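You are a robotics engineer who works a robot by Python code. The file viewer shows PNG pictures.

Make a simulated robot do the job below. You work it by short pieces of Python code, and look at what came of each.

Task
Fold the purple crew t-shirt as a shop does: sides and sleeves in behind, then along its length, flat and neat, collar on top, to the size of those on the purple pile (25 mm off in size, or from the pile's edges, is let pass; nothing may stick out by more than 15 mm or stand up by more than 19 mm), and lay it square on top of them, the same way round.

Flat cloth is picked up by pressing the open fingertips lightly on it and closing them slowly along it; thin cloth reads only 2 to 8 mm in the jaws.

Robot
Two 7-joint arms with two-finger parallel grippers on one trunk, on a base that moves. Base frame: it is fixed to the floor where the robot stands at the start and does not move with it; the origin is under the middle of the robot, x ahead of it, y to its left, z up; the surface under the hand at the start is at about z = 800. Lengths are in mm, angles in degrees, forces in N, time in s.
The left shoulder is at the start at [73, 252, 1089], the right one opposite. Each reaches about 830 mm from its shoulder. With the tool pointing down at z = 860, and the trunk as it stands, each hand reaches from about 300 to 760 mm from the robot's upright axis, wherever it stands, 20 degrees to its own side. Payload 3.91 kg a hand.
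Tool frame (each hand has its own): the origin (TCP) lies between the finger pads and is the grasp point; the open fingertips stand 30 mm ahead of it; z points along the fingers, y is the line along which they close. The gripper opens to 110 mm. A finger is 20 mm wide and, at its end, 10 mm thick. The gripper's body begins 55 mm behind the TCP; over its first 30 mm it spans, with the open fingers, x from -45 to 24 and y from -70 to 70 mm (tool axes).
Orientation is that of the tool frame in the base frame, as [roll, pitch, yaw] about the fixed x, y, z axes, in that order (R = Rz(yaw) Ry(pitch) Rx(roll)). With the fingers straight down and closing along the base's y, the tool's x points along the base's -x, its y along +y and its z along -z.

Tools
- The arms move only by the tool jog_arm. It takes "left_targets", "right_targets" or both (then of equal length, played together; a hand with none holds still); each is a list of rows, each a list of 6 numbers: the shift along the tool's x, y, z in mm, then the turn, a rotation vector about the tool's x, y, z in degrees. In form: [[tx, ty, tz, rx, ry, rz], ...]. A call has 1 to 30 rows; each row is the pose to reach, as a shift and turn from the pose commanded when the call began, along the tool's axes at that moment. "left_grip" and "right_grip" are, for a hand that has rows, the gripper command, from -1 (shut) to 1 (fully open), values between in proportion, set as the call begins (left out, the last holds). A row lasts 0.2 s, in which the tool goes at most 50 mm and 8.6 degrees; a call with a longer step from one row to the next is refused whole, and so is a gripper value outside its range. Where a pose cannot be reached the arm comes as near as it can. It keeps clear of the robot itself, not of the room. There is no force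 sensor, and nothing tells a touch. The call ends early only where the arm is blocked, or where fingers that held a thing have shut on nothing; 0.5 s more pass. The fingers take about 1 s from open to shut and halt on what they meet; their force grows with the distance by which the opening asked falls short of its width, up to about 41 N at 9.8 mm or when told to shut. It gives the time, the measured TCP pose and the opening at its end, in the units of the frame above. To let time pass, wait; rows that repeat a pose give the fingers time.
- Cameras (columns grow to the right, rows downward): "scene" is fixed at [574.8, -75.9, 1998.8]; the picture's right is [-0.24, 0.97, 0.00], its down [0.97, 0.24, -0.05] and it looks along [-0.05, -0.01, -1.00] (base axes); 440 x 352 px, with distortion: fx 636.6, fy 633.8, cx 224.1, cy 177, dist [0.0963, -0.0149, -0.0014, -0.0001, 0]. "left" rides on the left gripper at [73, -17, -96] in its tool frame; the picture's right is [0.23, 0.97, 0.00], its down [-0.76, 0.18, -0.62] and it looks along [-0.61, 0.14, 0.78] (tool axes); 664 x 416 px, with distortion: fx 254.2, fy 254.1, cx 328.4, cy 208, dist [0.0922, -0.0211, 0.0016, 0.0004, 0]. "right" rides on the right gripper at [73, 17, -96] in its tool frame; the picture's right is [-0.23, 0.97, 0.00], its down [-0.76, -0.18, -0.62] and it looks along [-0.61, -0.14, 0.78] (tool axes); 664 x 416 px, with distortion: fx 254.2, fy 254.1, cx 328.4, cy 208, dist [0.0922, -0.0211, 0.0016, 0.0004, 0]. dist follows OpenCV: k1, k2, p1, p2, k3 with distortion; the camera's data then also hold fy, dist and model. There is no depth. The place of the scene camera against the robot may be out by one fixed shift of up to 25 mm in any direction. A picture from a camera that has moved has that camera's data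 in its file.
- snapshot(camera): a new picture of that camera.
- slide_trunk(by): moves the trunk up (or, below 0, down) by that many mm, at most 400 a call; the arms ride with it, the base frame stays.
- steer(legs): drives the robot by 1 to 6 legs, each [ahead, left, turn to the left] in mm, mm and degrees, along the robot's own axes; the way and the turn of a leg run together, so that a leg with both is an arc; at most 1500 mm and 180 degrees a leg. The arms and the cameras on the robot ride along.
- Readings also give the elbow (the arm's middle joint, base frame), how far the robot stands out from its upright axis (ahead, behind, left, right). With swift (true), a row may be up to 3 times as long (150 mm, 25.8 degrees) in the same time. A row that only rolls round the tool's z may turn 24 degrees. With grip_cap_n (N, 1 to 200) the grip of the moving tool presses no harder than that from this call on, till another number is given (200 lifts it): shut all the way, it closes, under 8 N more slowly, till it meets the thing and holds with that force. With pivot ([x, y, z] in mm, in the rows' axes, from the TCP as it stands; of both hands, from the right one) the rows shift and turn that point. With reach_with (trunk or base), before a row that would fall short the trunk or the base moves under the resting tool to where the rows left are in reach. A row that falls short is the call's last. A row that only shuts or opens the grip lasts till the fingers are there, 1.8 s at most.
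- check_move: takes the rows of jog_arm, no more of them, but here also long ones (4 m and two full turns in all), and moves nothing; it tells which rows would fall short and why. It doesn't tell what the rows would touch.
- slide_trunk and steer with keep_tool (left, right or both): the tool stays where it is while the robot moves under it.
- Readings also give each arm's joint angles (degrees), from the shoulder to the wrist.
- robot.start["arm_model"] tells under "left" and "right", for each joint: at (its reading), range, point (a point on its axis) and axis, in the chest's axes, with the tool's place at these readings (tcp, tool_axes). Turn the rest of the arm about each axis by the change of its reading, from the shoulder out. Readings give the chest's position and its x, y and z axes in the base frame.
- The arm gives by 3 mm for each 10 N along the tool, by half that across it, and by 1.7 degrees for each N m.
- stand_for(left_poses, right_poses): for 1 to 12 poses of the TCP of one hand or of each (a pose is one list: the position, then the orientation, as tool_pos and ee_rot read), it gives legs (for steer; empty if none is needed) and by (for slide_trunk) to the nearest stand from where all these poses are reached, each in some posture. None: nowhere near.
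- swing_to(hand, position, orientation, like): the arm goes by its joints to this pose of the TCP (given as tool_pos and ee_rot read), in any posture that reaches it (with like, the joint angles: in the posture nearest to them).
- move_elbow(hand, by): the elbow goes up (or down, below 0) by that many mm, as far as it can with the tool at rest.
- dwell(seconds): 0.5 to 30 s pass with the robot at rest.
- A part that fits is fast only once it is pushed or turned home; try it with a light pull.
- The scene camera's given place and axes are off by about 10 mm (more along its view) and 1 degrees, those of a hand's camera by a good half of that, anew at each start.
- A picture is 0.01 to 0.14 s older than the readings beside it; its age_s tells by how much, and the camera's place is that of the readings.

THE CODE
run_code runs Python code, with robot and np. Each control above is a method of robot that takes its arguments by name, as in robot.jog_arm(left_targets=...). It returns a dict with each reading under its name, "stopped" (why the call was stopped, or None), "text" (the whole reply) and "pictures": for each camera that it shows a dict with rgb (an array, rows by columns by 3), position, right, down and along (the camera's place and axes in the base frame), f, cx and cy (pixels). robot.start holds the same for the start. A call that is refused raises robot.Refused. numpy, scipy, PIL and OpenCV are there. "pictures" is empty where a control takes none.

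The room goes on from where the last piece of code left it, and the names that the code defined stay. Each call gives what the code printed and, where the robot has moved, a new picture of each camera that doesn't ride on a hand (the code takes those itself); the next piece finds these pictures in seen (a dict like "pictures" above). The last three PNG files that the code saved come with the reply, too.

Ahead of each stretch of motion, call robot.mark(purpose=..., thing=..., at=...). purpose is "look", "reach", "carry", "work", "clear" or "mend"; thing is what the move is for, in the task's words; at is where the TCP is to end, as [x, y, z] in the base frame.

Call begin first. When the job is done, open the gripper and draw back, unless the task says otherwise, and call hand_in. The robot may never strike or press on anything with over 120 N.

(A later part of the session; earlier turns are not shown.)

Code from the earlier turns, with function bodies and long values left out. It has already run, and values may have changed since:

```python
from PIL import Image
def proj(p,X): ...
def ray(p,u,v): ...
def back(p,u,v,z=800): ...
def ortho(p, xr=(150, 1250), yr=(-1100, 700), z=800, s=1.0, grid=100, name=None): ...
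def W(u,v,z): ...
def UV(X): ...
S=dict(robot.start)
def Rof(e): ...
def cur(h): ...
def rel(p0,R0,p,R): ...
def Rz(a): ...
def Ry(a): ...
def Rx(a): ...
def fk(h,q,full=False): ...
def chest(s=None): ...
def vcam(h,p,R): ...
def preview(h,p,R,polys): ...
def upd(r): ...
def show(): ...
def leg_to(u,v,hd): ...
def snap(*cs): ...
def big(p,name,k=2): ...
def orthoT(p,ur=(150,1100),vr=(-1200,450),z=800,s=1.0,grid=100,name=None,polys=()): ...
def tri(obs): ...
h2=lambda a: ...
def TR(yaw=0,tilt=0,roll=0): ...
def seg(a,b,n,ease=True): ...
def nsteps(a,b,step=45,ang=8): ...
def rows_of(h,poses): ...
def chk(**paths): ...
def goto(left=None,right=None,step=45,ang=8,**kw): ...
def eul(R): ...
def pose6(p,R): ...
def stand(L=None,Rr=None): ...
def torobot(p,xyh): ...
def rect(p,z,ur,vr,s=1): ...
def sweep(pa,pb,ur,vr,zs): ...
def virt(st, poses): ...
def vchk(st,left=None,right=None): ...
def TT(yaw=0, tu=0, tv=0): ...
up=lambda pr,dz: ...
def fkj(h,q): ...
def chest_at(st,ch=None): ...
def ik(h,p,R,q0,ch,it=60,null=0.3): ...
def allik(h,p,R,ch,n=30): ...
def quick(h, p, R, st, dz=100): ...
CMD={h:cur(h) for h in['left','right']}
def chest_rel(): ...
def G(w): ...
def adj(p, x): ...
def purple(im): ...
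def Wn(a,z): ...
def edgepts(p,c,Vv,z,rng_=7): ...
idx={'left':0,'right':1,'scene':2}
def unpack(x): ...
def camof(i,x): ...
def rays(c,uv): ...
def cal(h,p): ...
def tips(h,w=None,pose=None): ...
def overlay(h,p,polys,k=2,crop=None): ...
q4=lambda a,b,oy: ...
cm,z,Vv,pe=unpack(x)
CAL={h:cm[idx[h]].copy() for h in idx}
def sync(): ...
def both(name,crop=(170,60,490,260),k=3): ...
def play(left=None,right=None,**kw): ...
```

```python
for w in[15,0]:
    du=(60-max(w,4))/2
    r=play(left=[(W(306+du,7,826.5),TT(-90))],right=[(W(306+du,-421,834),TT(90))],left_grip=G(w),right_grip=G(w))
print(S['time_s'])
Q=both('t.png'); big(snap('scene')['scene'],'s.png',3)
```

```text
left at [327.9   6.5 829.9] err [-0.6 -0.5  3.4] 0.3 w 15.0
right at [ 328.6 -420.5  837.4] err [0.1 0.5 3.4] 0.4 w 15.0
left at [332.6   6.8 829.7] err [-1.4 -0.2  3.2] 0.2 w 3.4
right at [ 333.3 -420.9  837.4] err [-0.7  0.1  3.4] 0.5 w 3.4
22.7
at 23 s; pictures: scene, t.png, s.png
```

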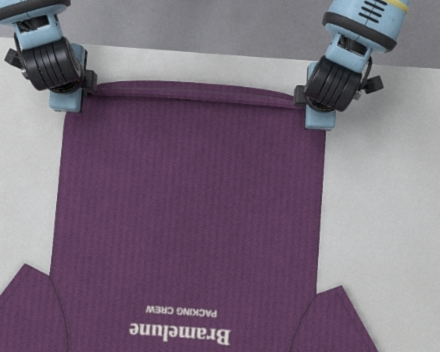

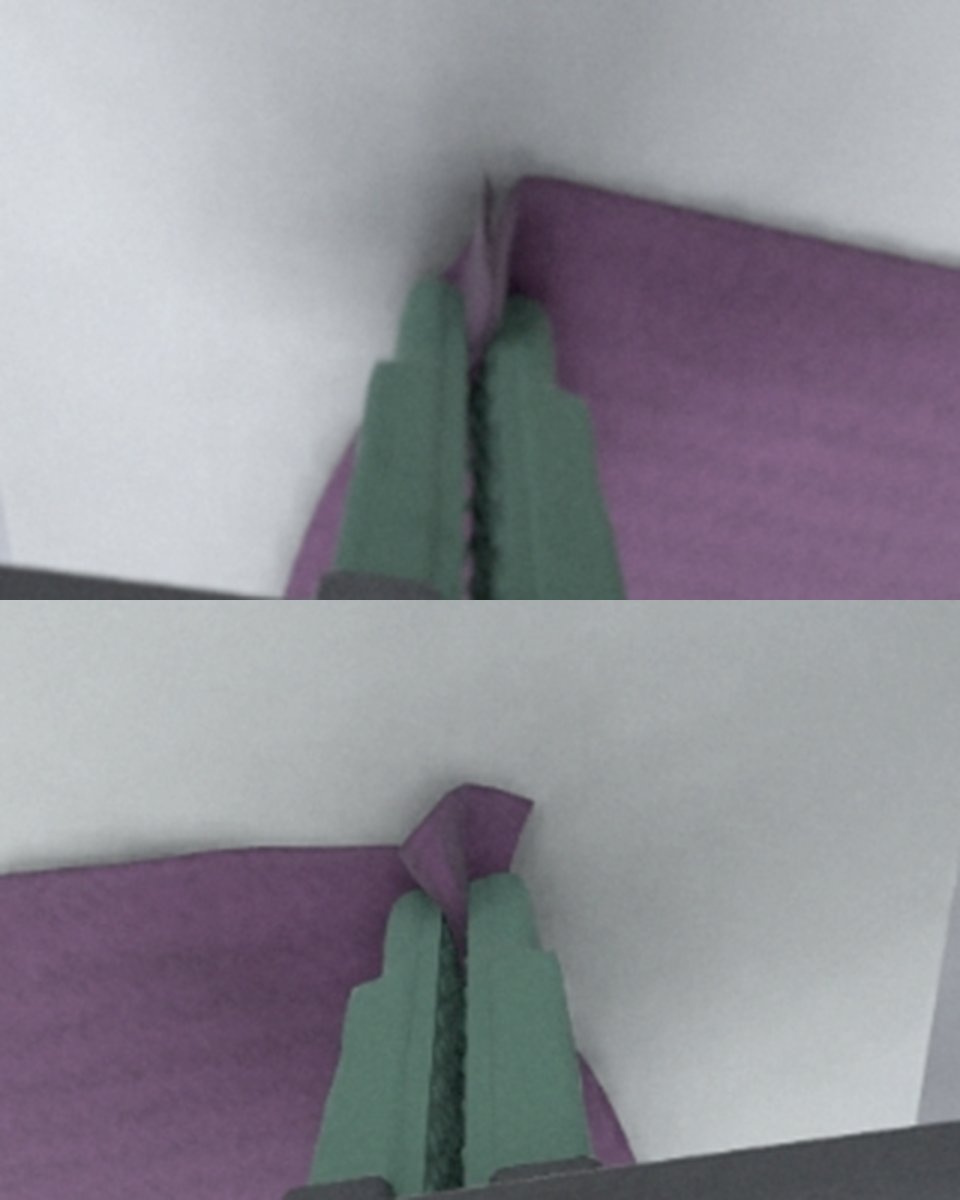

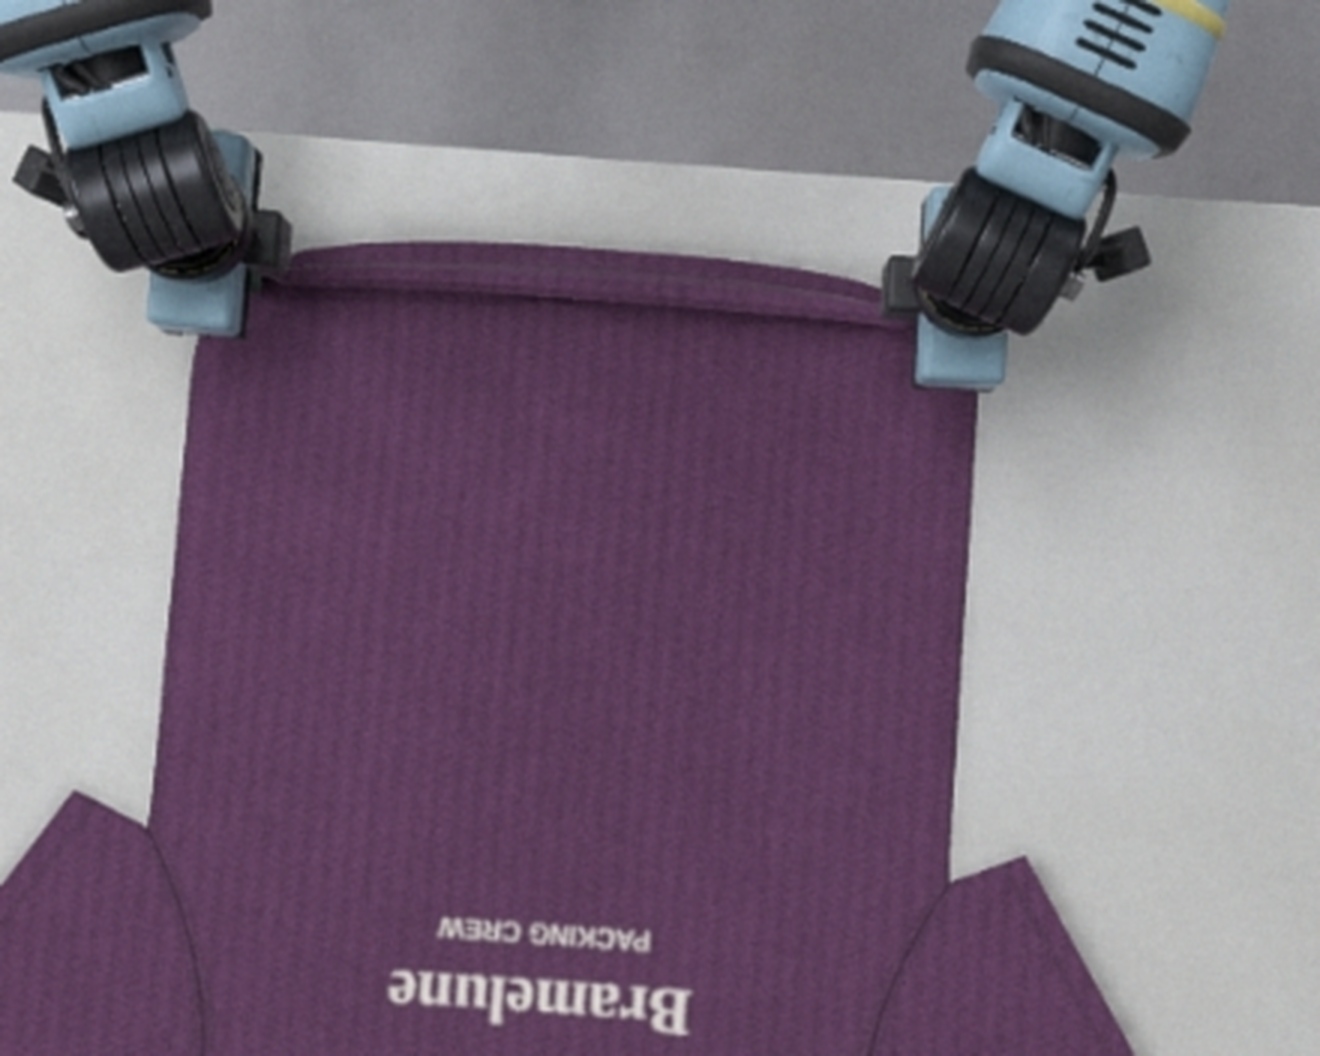

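```python
from scipy.interpolate import PchipInterpolator
def spline(wps,n,ease=0.6):
    wps=np.array(wps,float); d=np.r_[0,np.cumsum(np.linalg.norm(np.diff(wps,axis=0),axis=1))]; d/=d[-1]
    t=np.arange(1,n+1)/n; t=(1-ease)*t+ease*(3*t*t-2*t**3)
    return PchipInterpolator(d,wps)(t)
def hemposes(rows,vl=5,vr=-419):
    return dict(left=[(W(u,vl,z),TT(-90,t)) for u,z,t in rows],right=[(W(u,vr,z+8),TT(90,t)) for u,z,t in rows])
rows=spline([(334,827,0),(338,900,3),(335,1050,25),(310,1220,50),(270,1340,60)],22)
pp=hemposes(rows); print(chk(**pp))
robot.mark(purpose='work',thing='lift the t-shirt by its hem to turn it over',at=list(W(270,5,1340)))
r=play(**pp); show()
Q=snap('left','right','scene'); big(Q['left'],'l.png'); big(Q['right'],'r.png'); big(Q['scene'],'s.png',3)
```

```text
every row is in reach
left at [ 269.1    2.2 1339.3] err [-0.9 -2.8 -0.7] 0.6 w 3.4
right at [ 268.3 -420.6 1347.5] err [-1.7 -1.6 -0.5] 0.5 w 3.4
t 27.6 base [-276.7, -263.4, 10.1] uv [-317. -213.] chest [-249.5, -256.1, 1203.6] [0.9263, 0.1582, -0.3419] out [620.0, 280.0, 520.0, 530.0]
left uvz [ 269.1    2.2 1339.3] [120.1, -0.5, 100.1] w 3.4 q [126.4, 41.3, -68.7, 102.9, 57.0, -88.2, -34.1]
right uvz [ 268.3 -420.6 1347.5] [-119.6, 0.2, -80.5] w 3.4 q [132.4, 42.2, -75.5, 102.3, 60.6, -84.2, -31.8]
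at 28 s; pictures: scene, l.png, r.png, s.png
```

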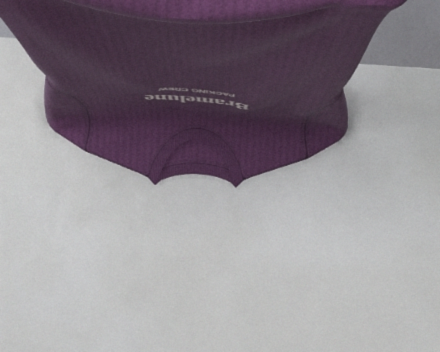

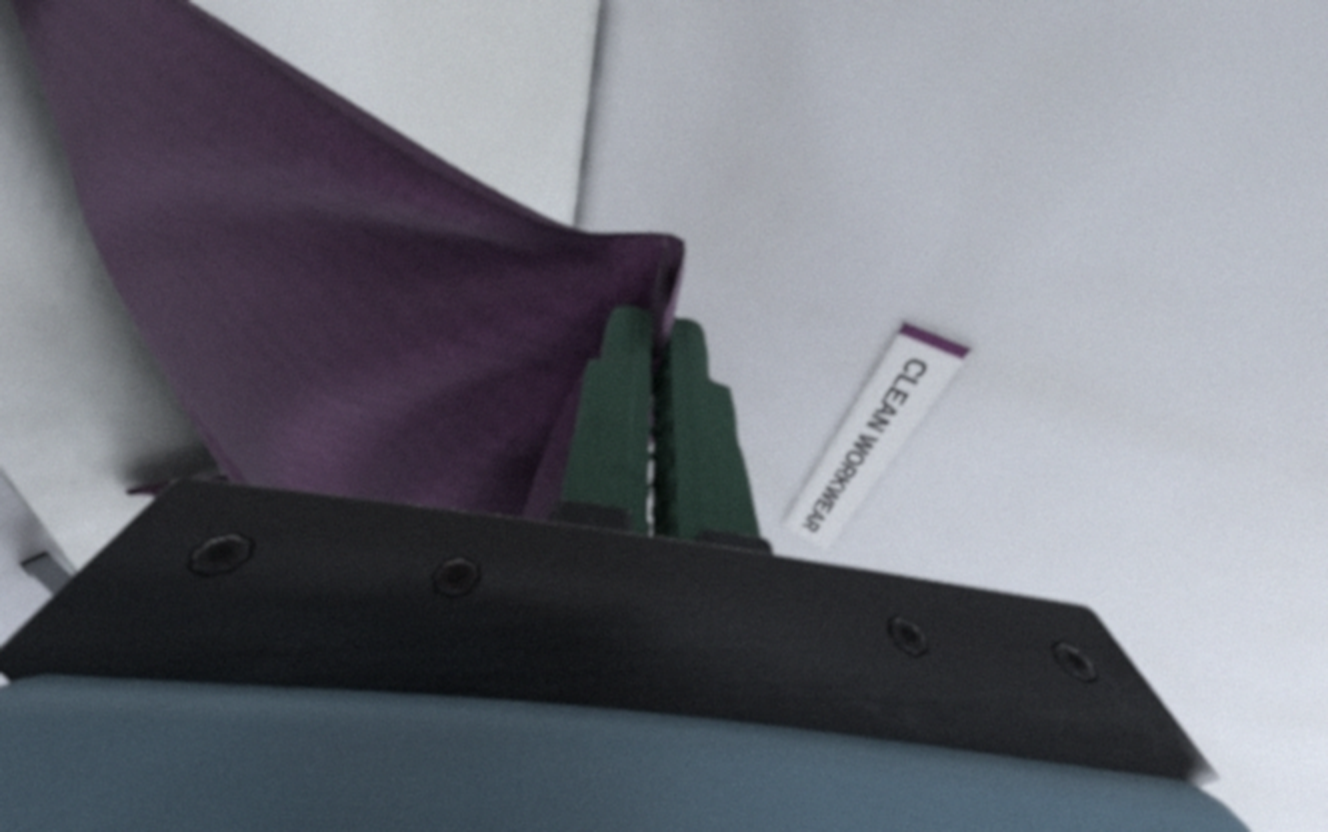

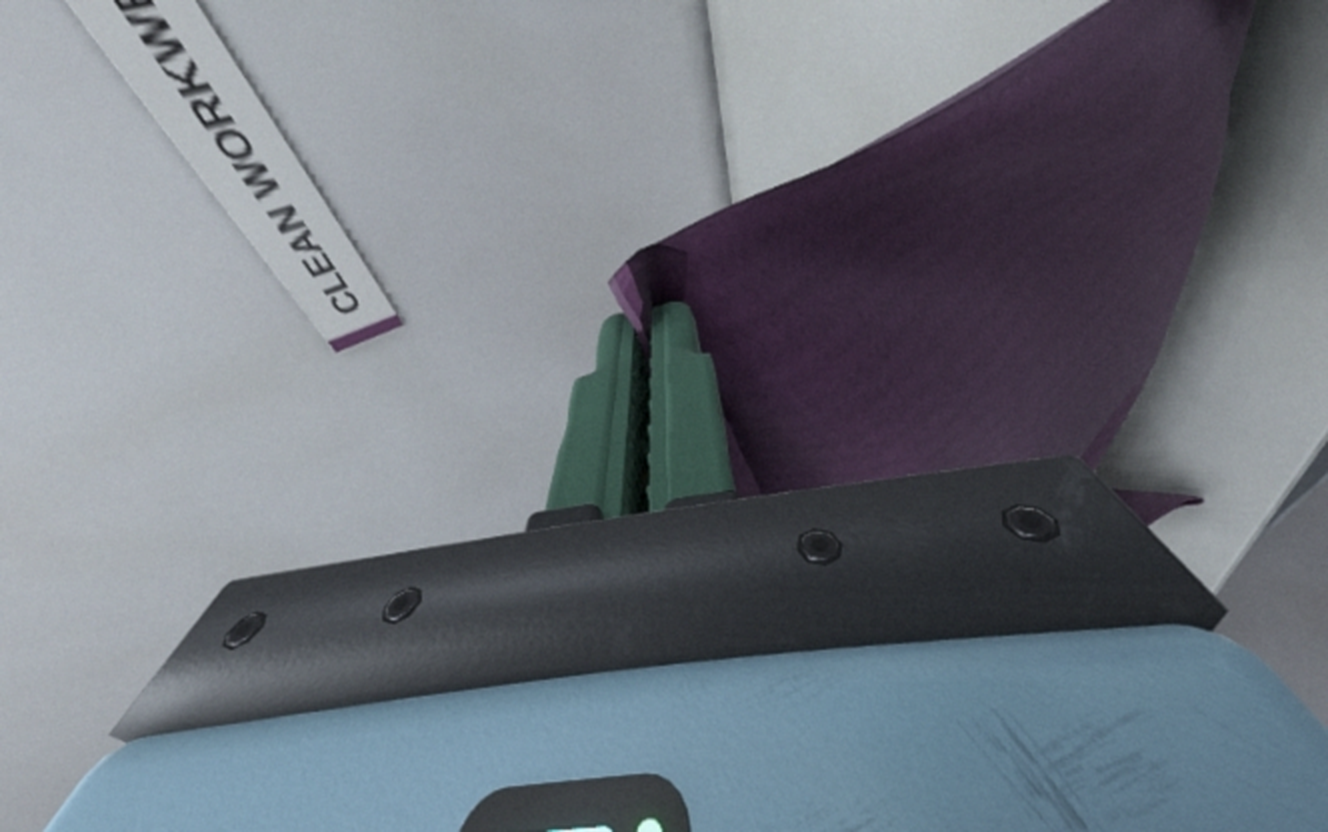

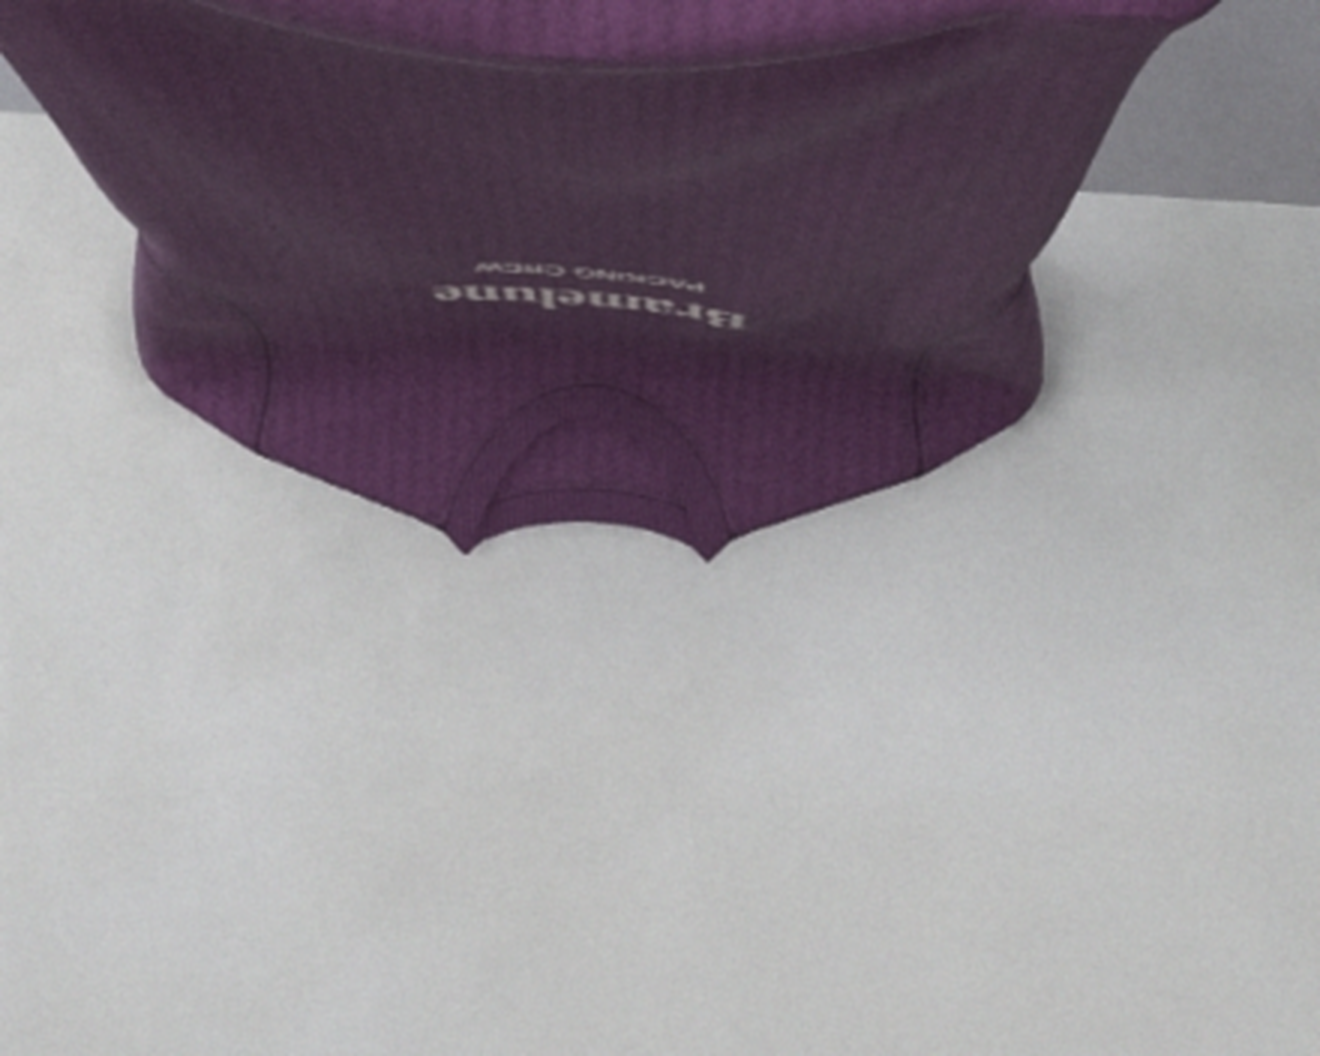

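```python
rows=spline([(270,1340,60),(225,1410,66),(165,1440,70),(135,1440,70)],8)
pp=hemposes(rows); print(chk(**pp))
robot.mark(purpose='work',thing='turn the t-shirt over',at=list(W(135,5,1440)))
r=play(**pp); show()
Q=snap('left','right','scene'); big(Q['left'],'l.png',1); big(Q['right'],'r.png',1); big(Q['scene'],'s.png',3)
```

```text
every row is in reach
left at [ 134.2    1.7 1438.9] err [-0.8 -3.3 -1.1] 0.4 w 3.4
right at [ 133.3 -420.9 1446.8] err [-1.7 -1.9 -1.2] 0.3 w 3.4
t 31.3 base [-276.7, -263.4, 10.1] uv [-317. -213.] chest [-248.8, -256.0, 1201.7] [0.9246, 0.1579, -0.3467] out [490.0, 280.0, 540.0, 550.0]
left uvz [ 134.2    1.7 1438.9] [109.9, -0.3, 100.0] w 3.4 q [139.8, 44.8, -60.1, 117.5, 64.5, -101.6, -27.6]
right uvz [ 133.3 -420.9 1446.8] [-109.8, 0.0, -80.5] w 3.4 q [146.2, 46.0, -67.0, 116.1, 67.9, -97.5, -26.1]
at 32 s; pictures: scene, l.png, r.png, s.png
```

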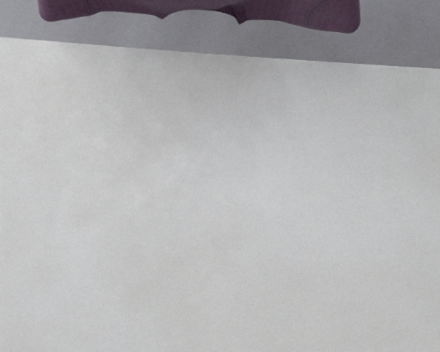

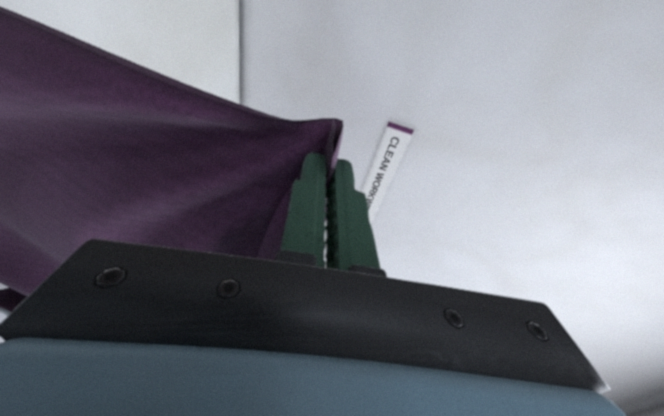

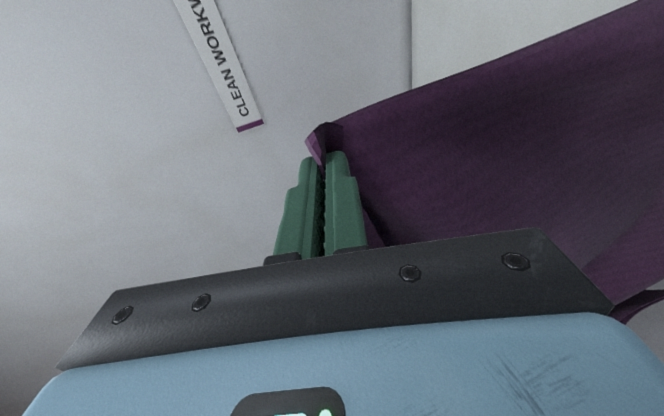

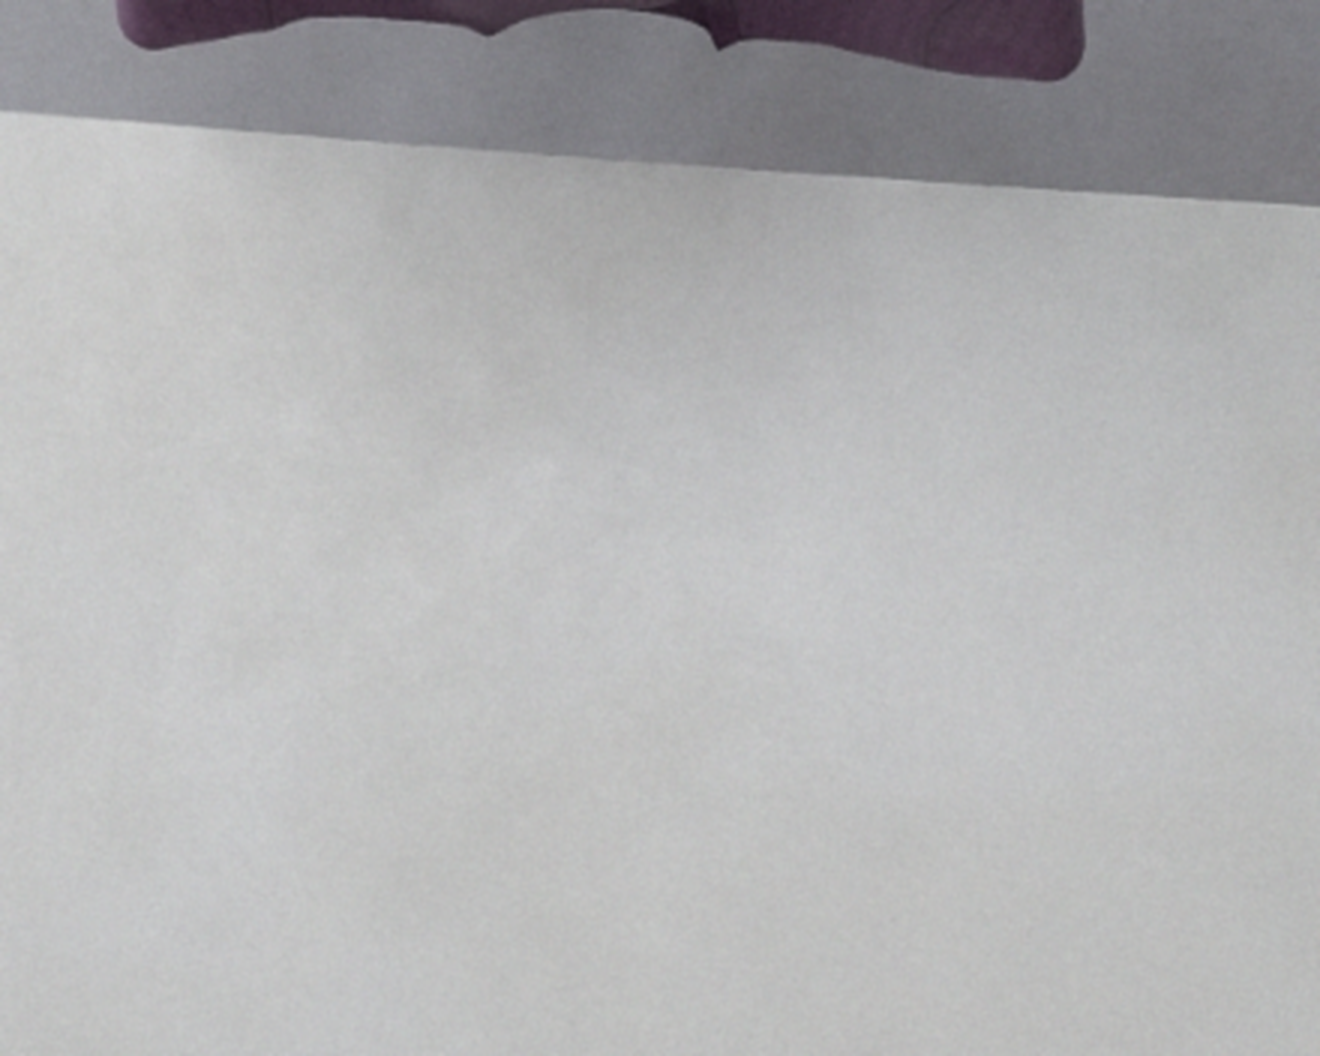

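```python
rows=spline([(135,1440,70),(175,1350,66),(270,1305,62),(420,1255,55)],12)
pp=hemposes(rows); print(chk(**pp))
robot.mark(purpose='work',thing='lay the t-shirt face down',at=list(W(420,5,1255)))
r=play(**pp); show()
Q=snap('left','right','scene'); big(Q['left'],'l.png',2); big(Q['right'],'r.png',2); big(Q['scene'],'s.png',3)
```

```text
every row is in reach
left at [ 419.8    3.  1253.9] err [-0.2 -2.  -1.1] 0.5 w 3.4
right at [ 419.2 -420.6 1262.6] err [-0.8 -1.6 -0.4] 0.5 w 3.4
t 38.5 base [-276.7, -263.4, 10.1] uv [-317. -213.] chest [-249.3, -256.0, 1203.2] [0.9259, 0.1581, -0.3431] out [770.0, 280.0, 460.0, 460.0]
left uvz [ 419.8    3.  1253.9] [124.6, -0.2, 100.0] w 3.4 q [118.7, 28.2, -74.2, 69.7, 53.4, -69.2, -47.3]
right uvz [ 419.2 -420.6 1262.6] [-124.7, 0.4, -80.4] w 3.4 q [123.3, 28.4, -81.0, 68.8, 58.8, -66.4, -45.6]
at 39 s; pictures: scene, l.png, r.png, s.png
```

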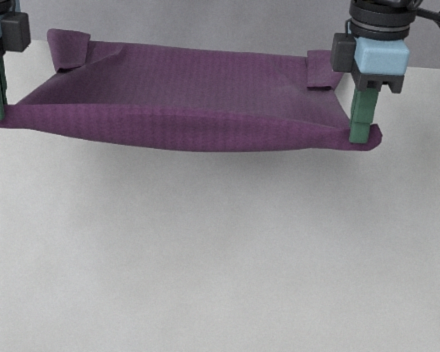

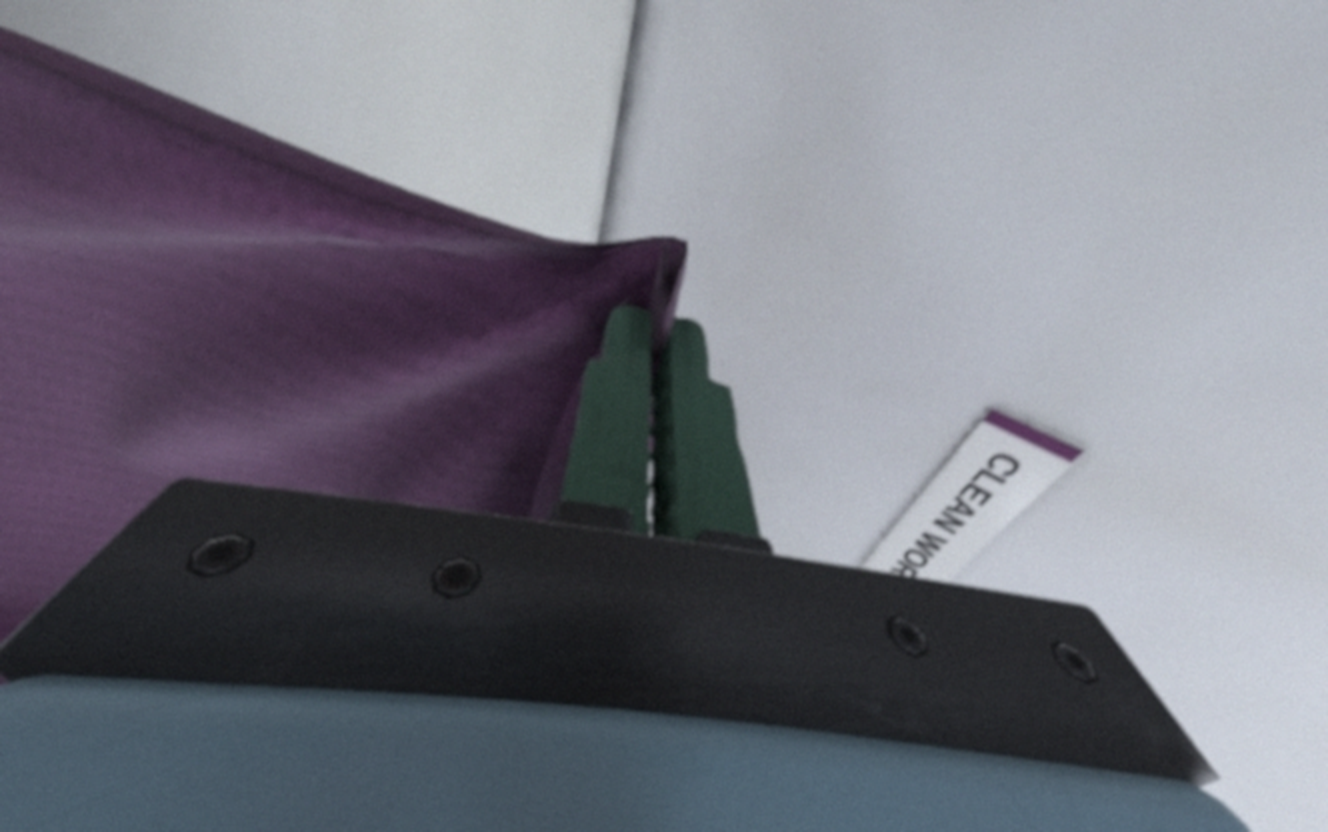

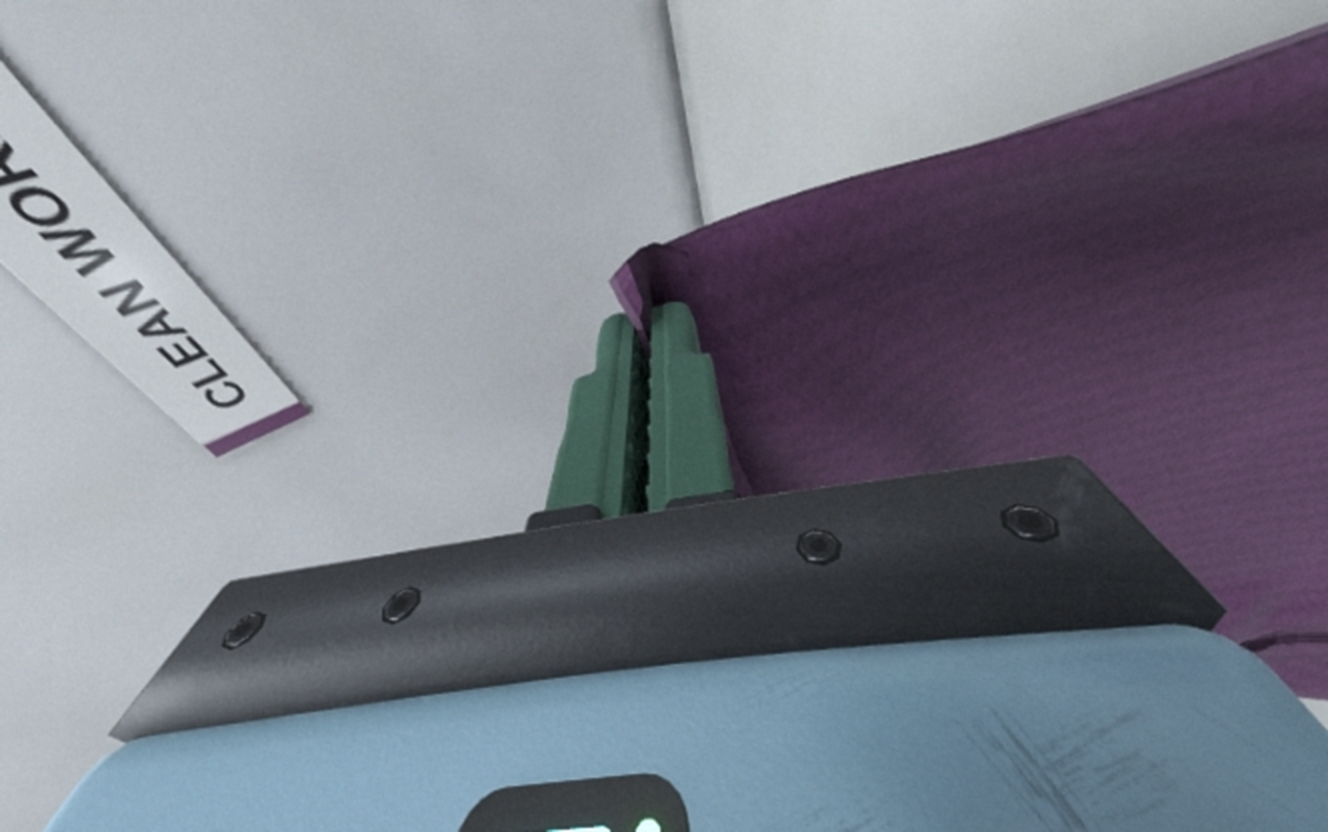

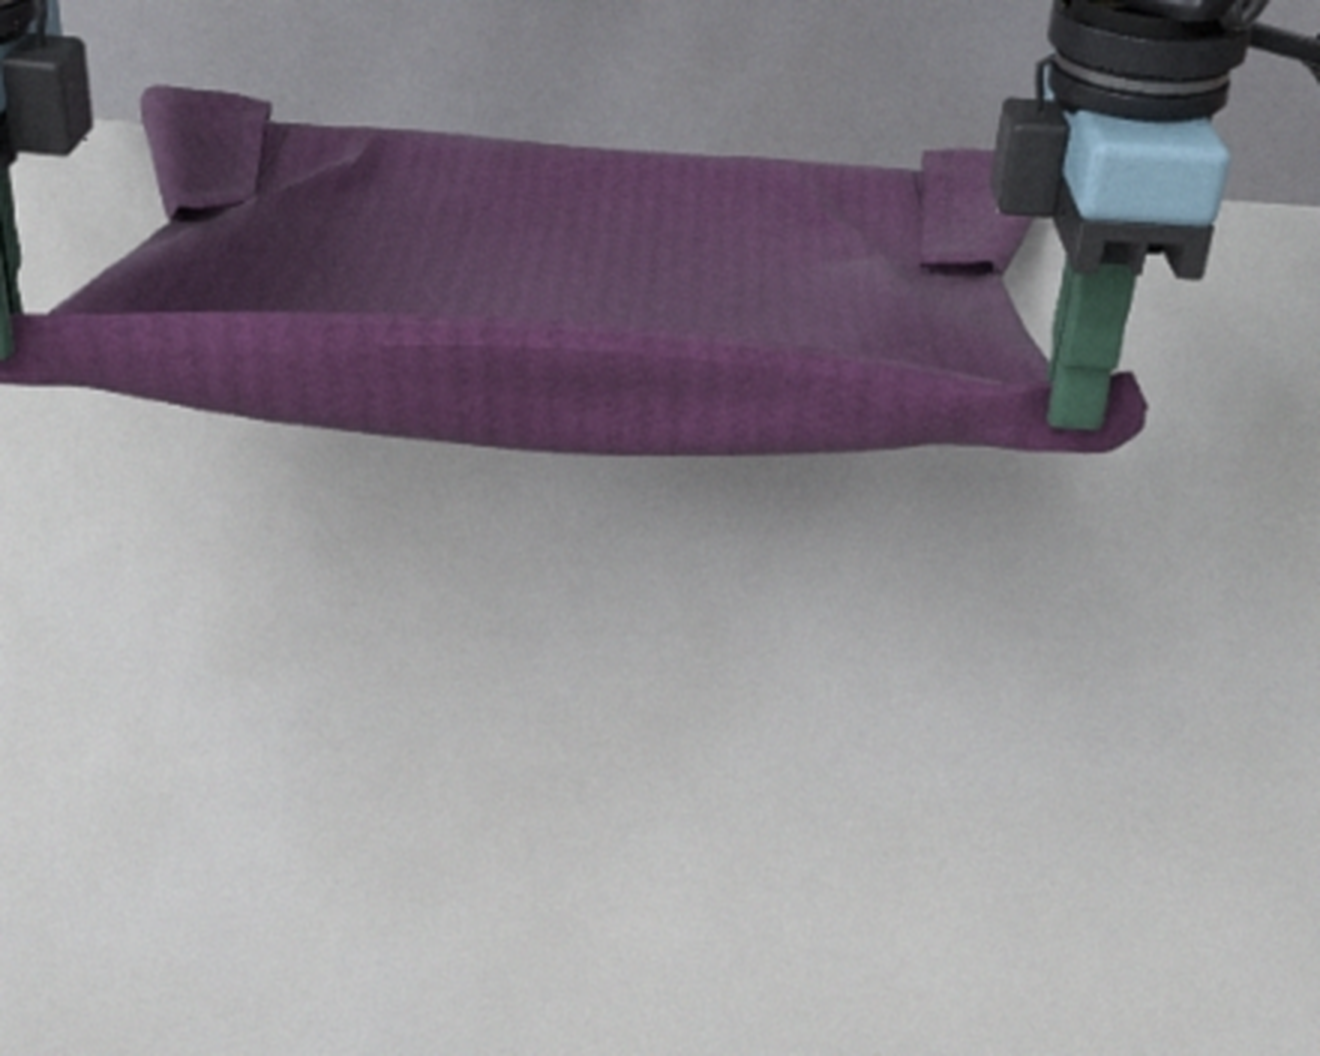

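```python
robot.mark(purpose='work',thing='lay the t-shirt face down',at=list(W(650,5,1040)))
r=upd(robot.steer(legs=[leg_to(-50,-212,9.7)],keep_tool='both')); show()
sync()
a=UV(CMD['left'][0]); b=UV(CMD['right'][0]); print(a,b)
rows=spline([(420,1255,55),(545,1155,45),(650,1050,35)],10)
pp=hemposes(rows); t=chk(**pp); print(t)
if t.startswith('every'): r=play(**pp); show()
Q=snap('left','right','scene'); big(Q['left'],'l.png',1); big(Q['right'],'r.png',1); big(Q['scene'],'s.png',3)
```

```text
t 45.1 base [-12.4, -215.6, 9.3] uv [ -49. -210.] chest [16.9, -211.6, 1202.0] [0.9257, 0.1523, -0.3461] out [500.0, 280.0, 570.0, 570.0]
left uvz [ 421.5    3.5 1254.5] [125.1, -0.4, 99.7] w 3.4 q [123.0, 52.9, -67.6, 132.0, 63.3, -97.0, -17.6]
right uvz [ 421.3 -420.  1262.8] [-124.6, 0.1, -80.3] w 3.4 q [130.8, 52.2, -75.4, 130.7, 65.5, -92.8, -15.1]
[ 421.5208281     3.52866487 1254.5       ] [ 421.26002879 -419.98212837 1262.8       ]
every row is in reach
left at [ 650.4    4.8 1049.8] err [ 0.4 -0.2 -0.2] 0.4 w 3.4
right at [ 649.9 -418.7 1058.2] err [-0.1  0.3  0.2] 0.5 w 3.1
t 47.7 base [-12.3, -215.5, 9.3] uv [ -48. -210.] chest [17.4, -211.5, 1201.0] [0.9249, 0.1522, -0.3486] out [730.0, 280.0, 480.0, 470.0]
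left uvz [ 650.4    4.8 1049.8] [144.6, -0.1, 99.7] w 3.4 q [105.2, 32.6, -79.3, 76.5, 58.9, -71.2, -43.8]
right uvz [ 649.9 -418.7 1058.2] [-144.6, -0.2, -80.2] w 3.1 q [110.7, 30.9, -87.0, 75.4, 63.7, -68.3, -41.7]
at 48 s; pictures: scene, l.png, r.png, s.png
```

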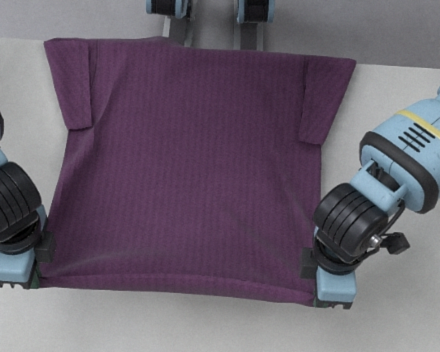

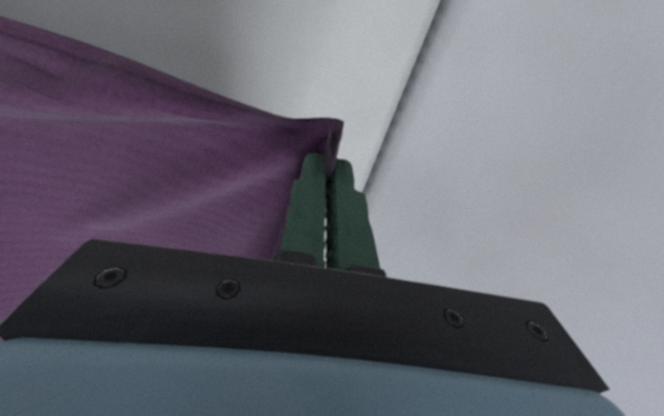

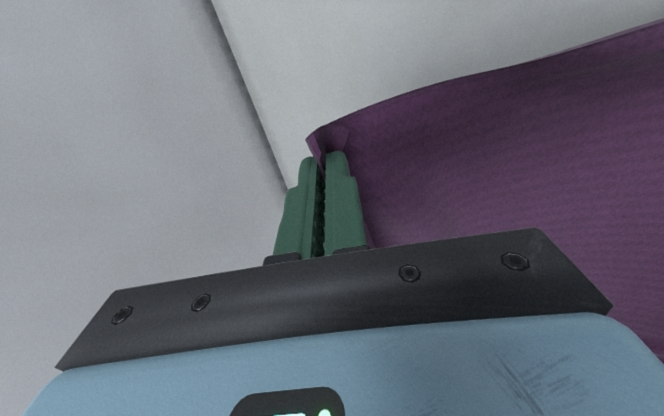

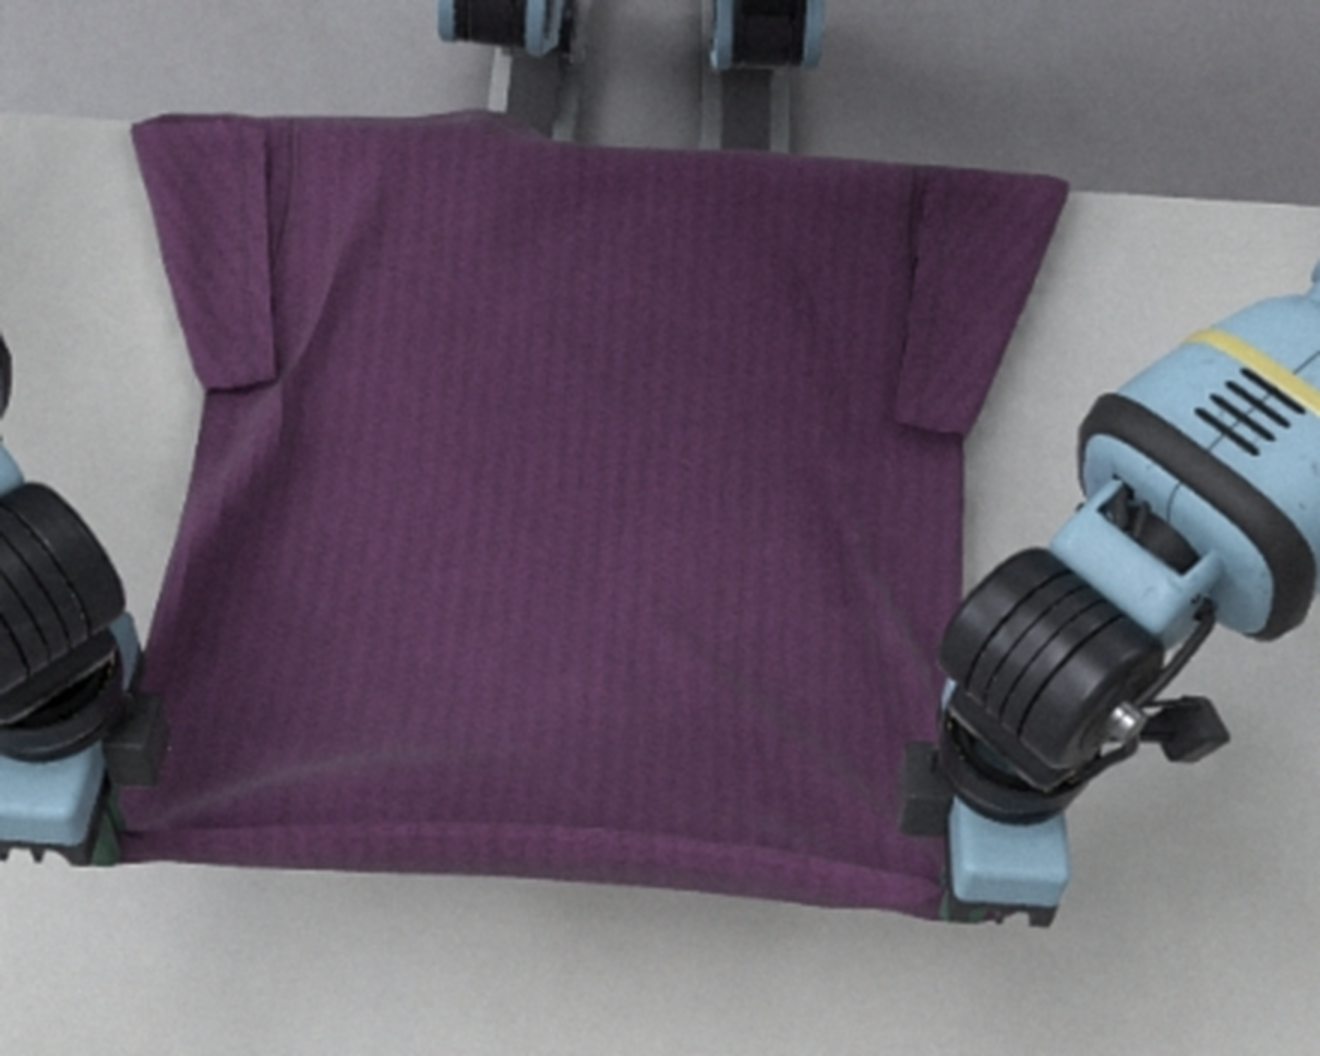

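```python
rows=spline([(650,1050,35),(715,1000,42)],4)
pp=hemposes(rows); t=chk(**pp); print(t)
robot.mark(purpose='work',thing='lay the t-shirt face down',at=list(W(795,5,840)))
if t.startswith('every'):
    r=play(**pp)
    r=upd(robot.steer(legs=[leg_to(160,-212,9.7)],keep_tool='both')); show(); sync()
Q=snap('left','right','scene'); big(Q['scene'],'s.png',3)
orthoT(cal('scene',Q['scene']),z=803,vr=(-620,200),ur=(150,900),s=1.4,grid=50,name='o.png')
```

```text
every row is in reach
left at [ 715.6    5.  1000.9] err [0.6 0.  0.9] 0.2 w 3.4
right at [ 715.4 -418.7 1008.4] err [0.4 0.3 0.4] 0.2 w 3.1
t 54.9 base [195.1, -183.1, 9.8] uv [ 161. -213.] chest [220.8, -177.7, 1202.5] [0.9249, 0.1613, -0.3443] out [580.0, 280.0, 550.0, 550.0]
left uvz [ 713.2    7.1 1000.7] [138.1, 0.0, 100.0] w 3.4 q [95.4, 49.8, -81.8, 117.1, 41.0, -75.8, -18.8]
right uvz [ 714.1 -417.6 1008.6] [-138.1, 0.1, -80.2] w 3.1 q [103.2, 48.6, -89.9, 117.2, 43.3, -74.1, -14.5]
at 55 s; pictures: scene, s.png, o.png
```

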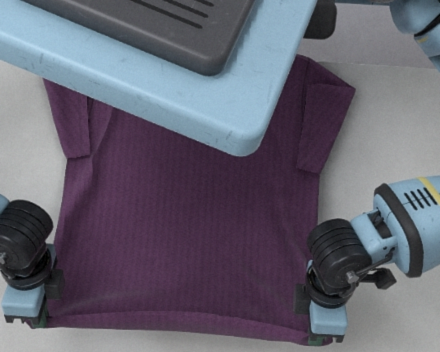

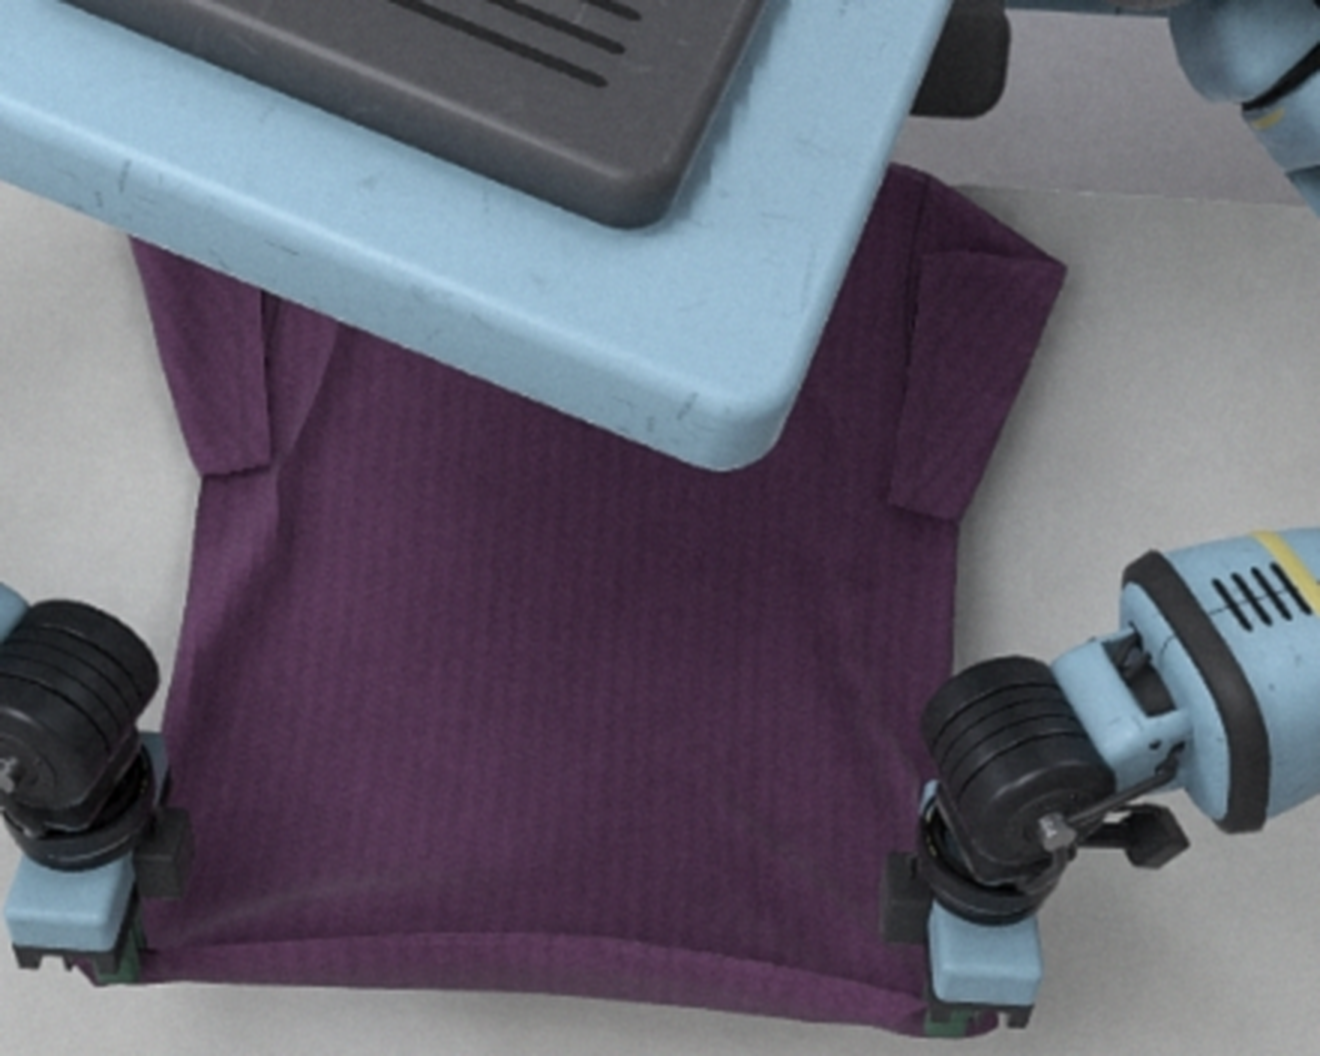

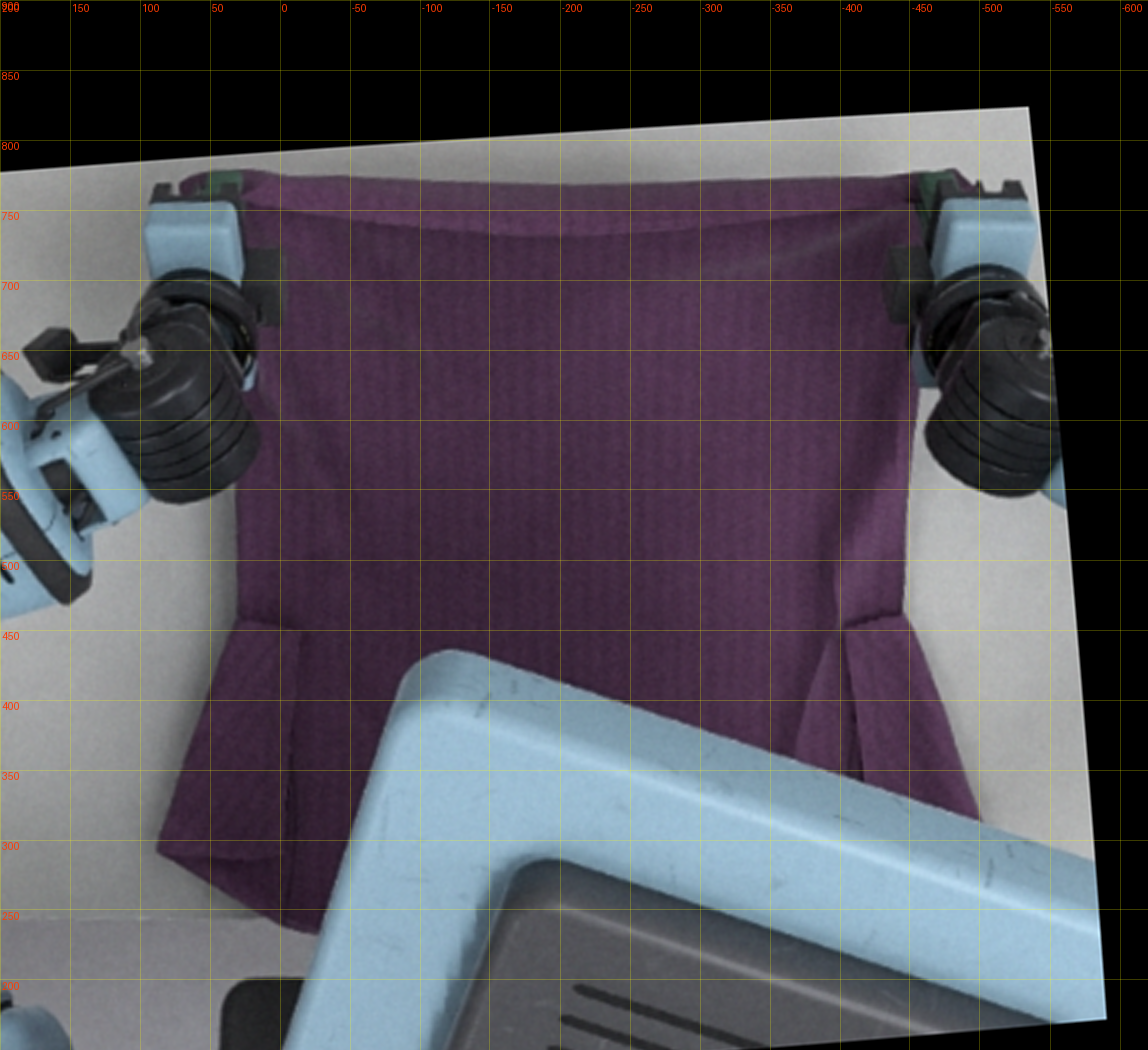

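```python
rows=spline([(714,1000,42),(772,925,22),(800,865,5),(806,840,0)],9)
pp=hemposes(rows,6,-420); t=chk(**pp); print(t)
if t.startswith('every'): r=play(**pp)
Q=both('t.png',crop=(0,0,664,280),k=2); big(snap('scene')['scene'],'s.png',3)
```

```text
every row is in reach
left at [806.1   5.6 839.8] err [ 0.1 -0.4 -0.2] 0.1 w 3.4
right at [ 805.9 -420.1  848. ] err [-0.1 -0.1  0. ] 0.2 w 3.1
at 58 s; pictures: scene, t.png, s.png
```

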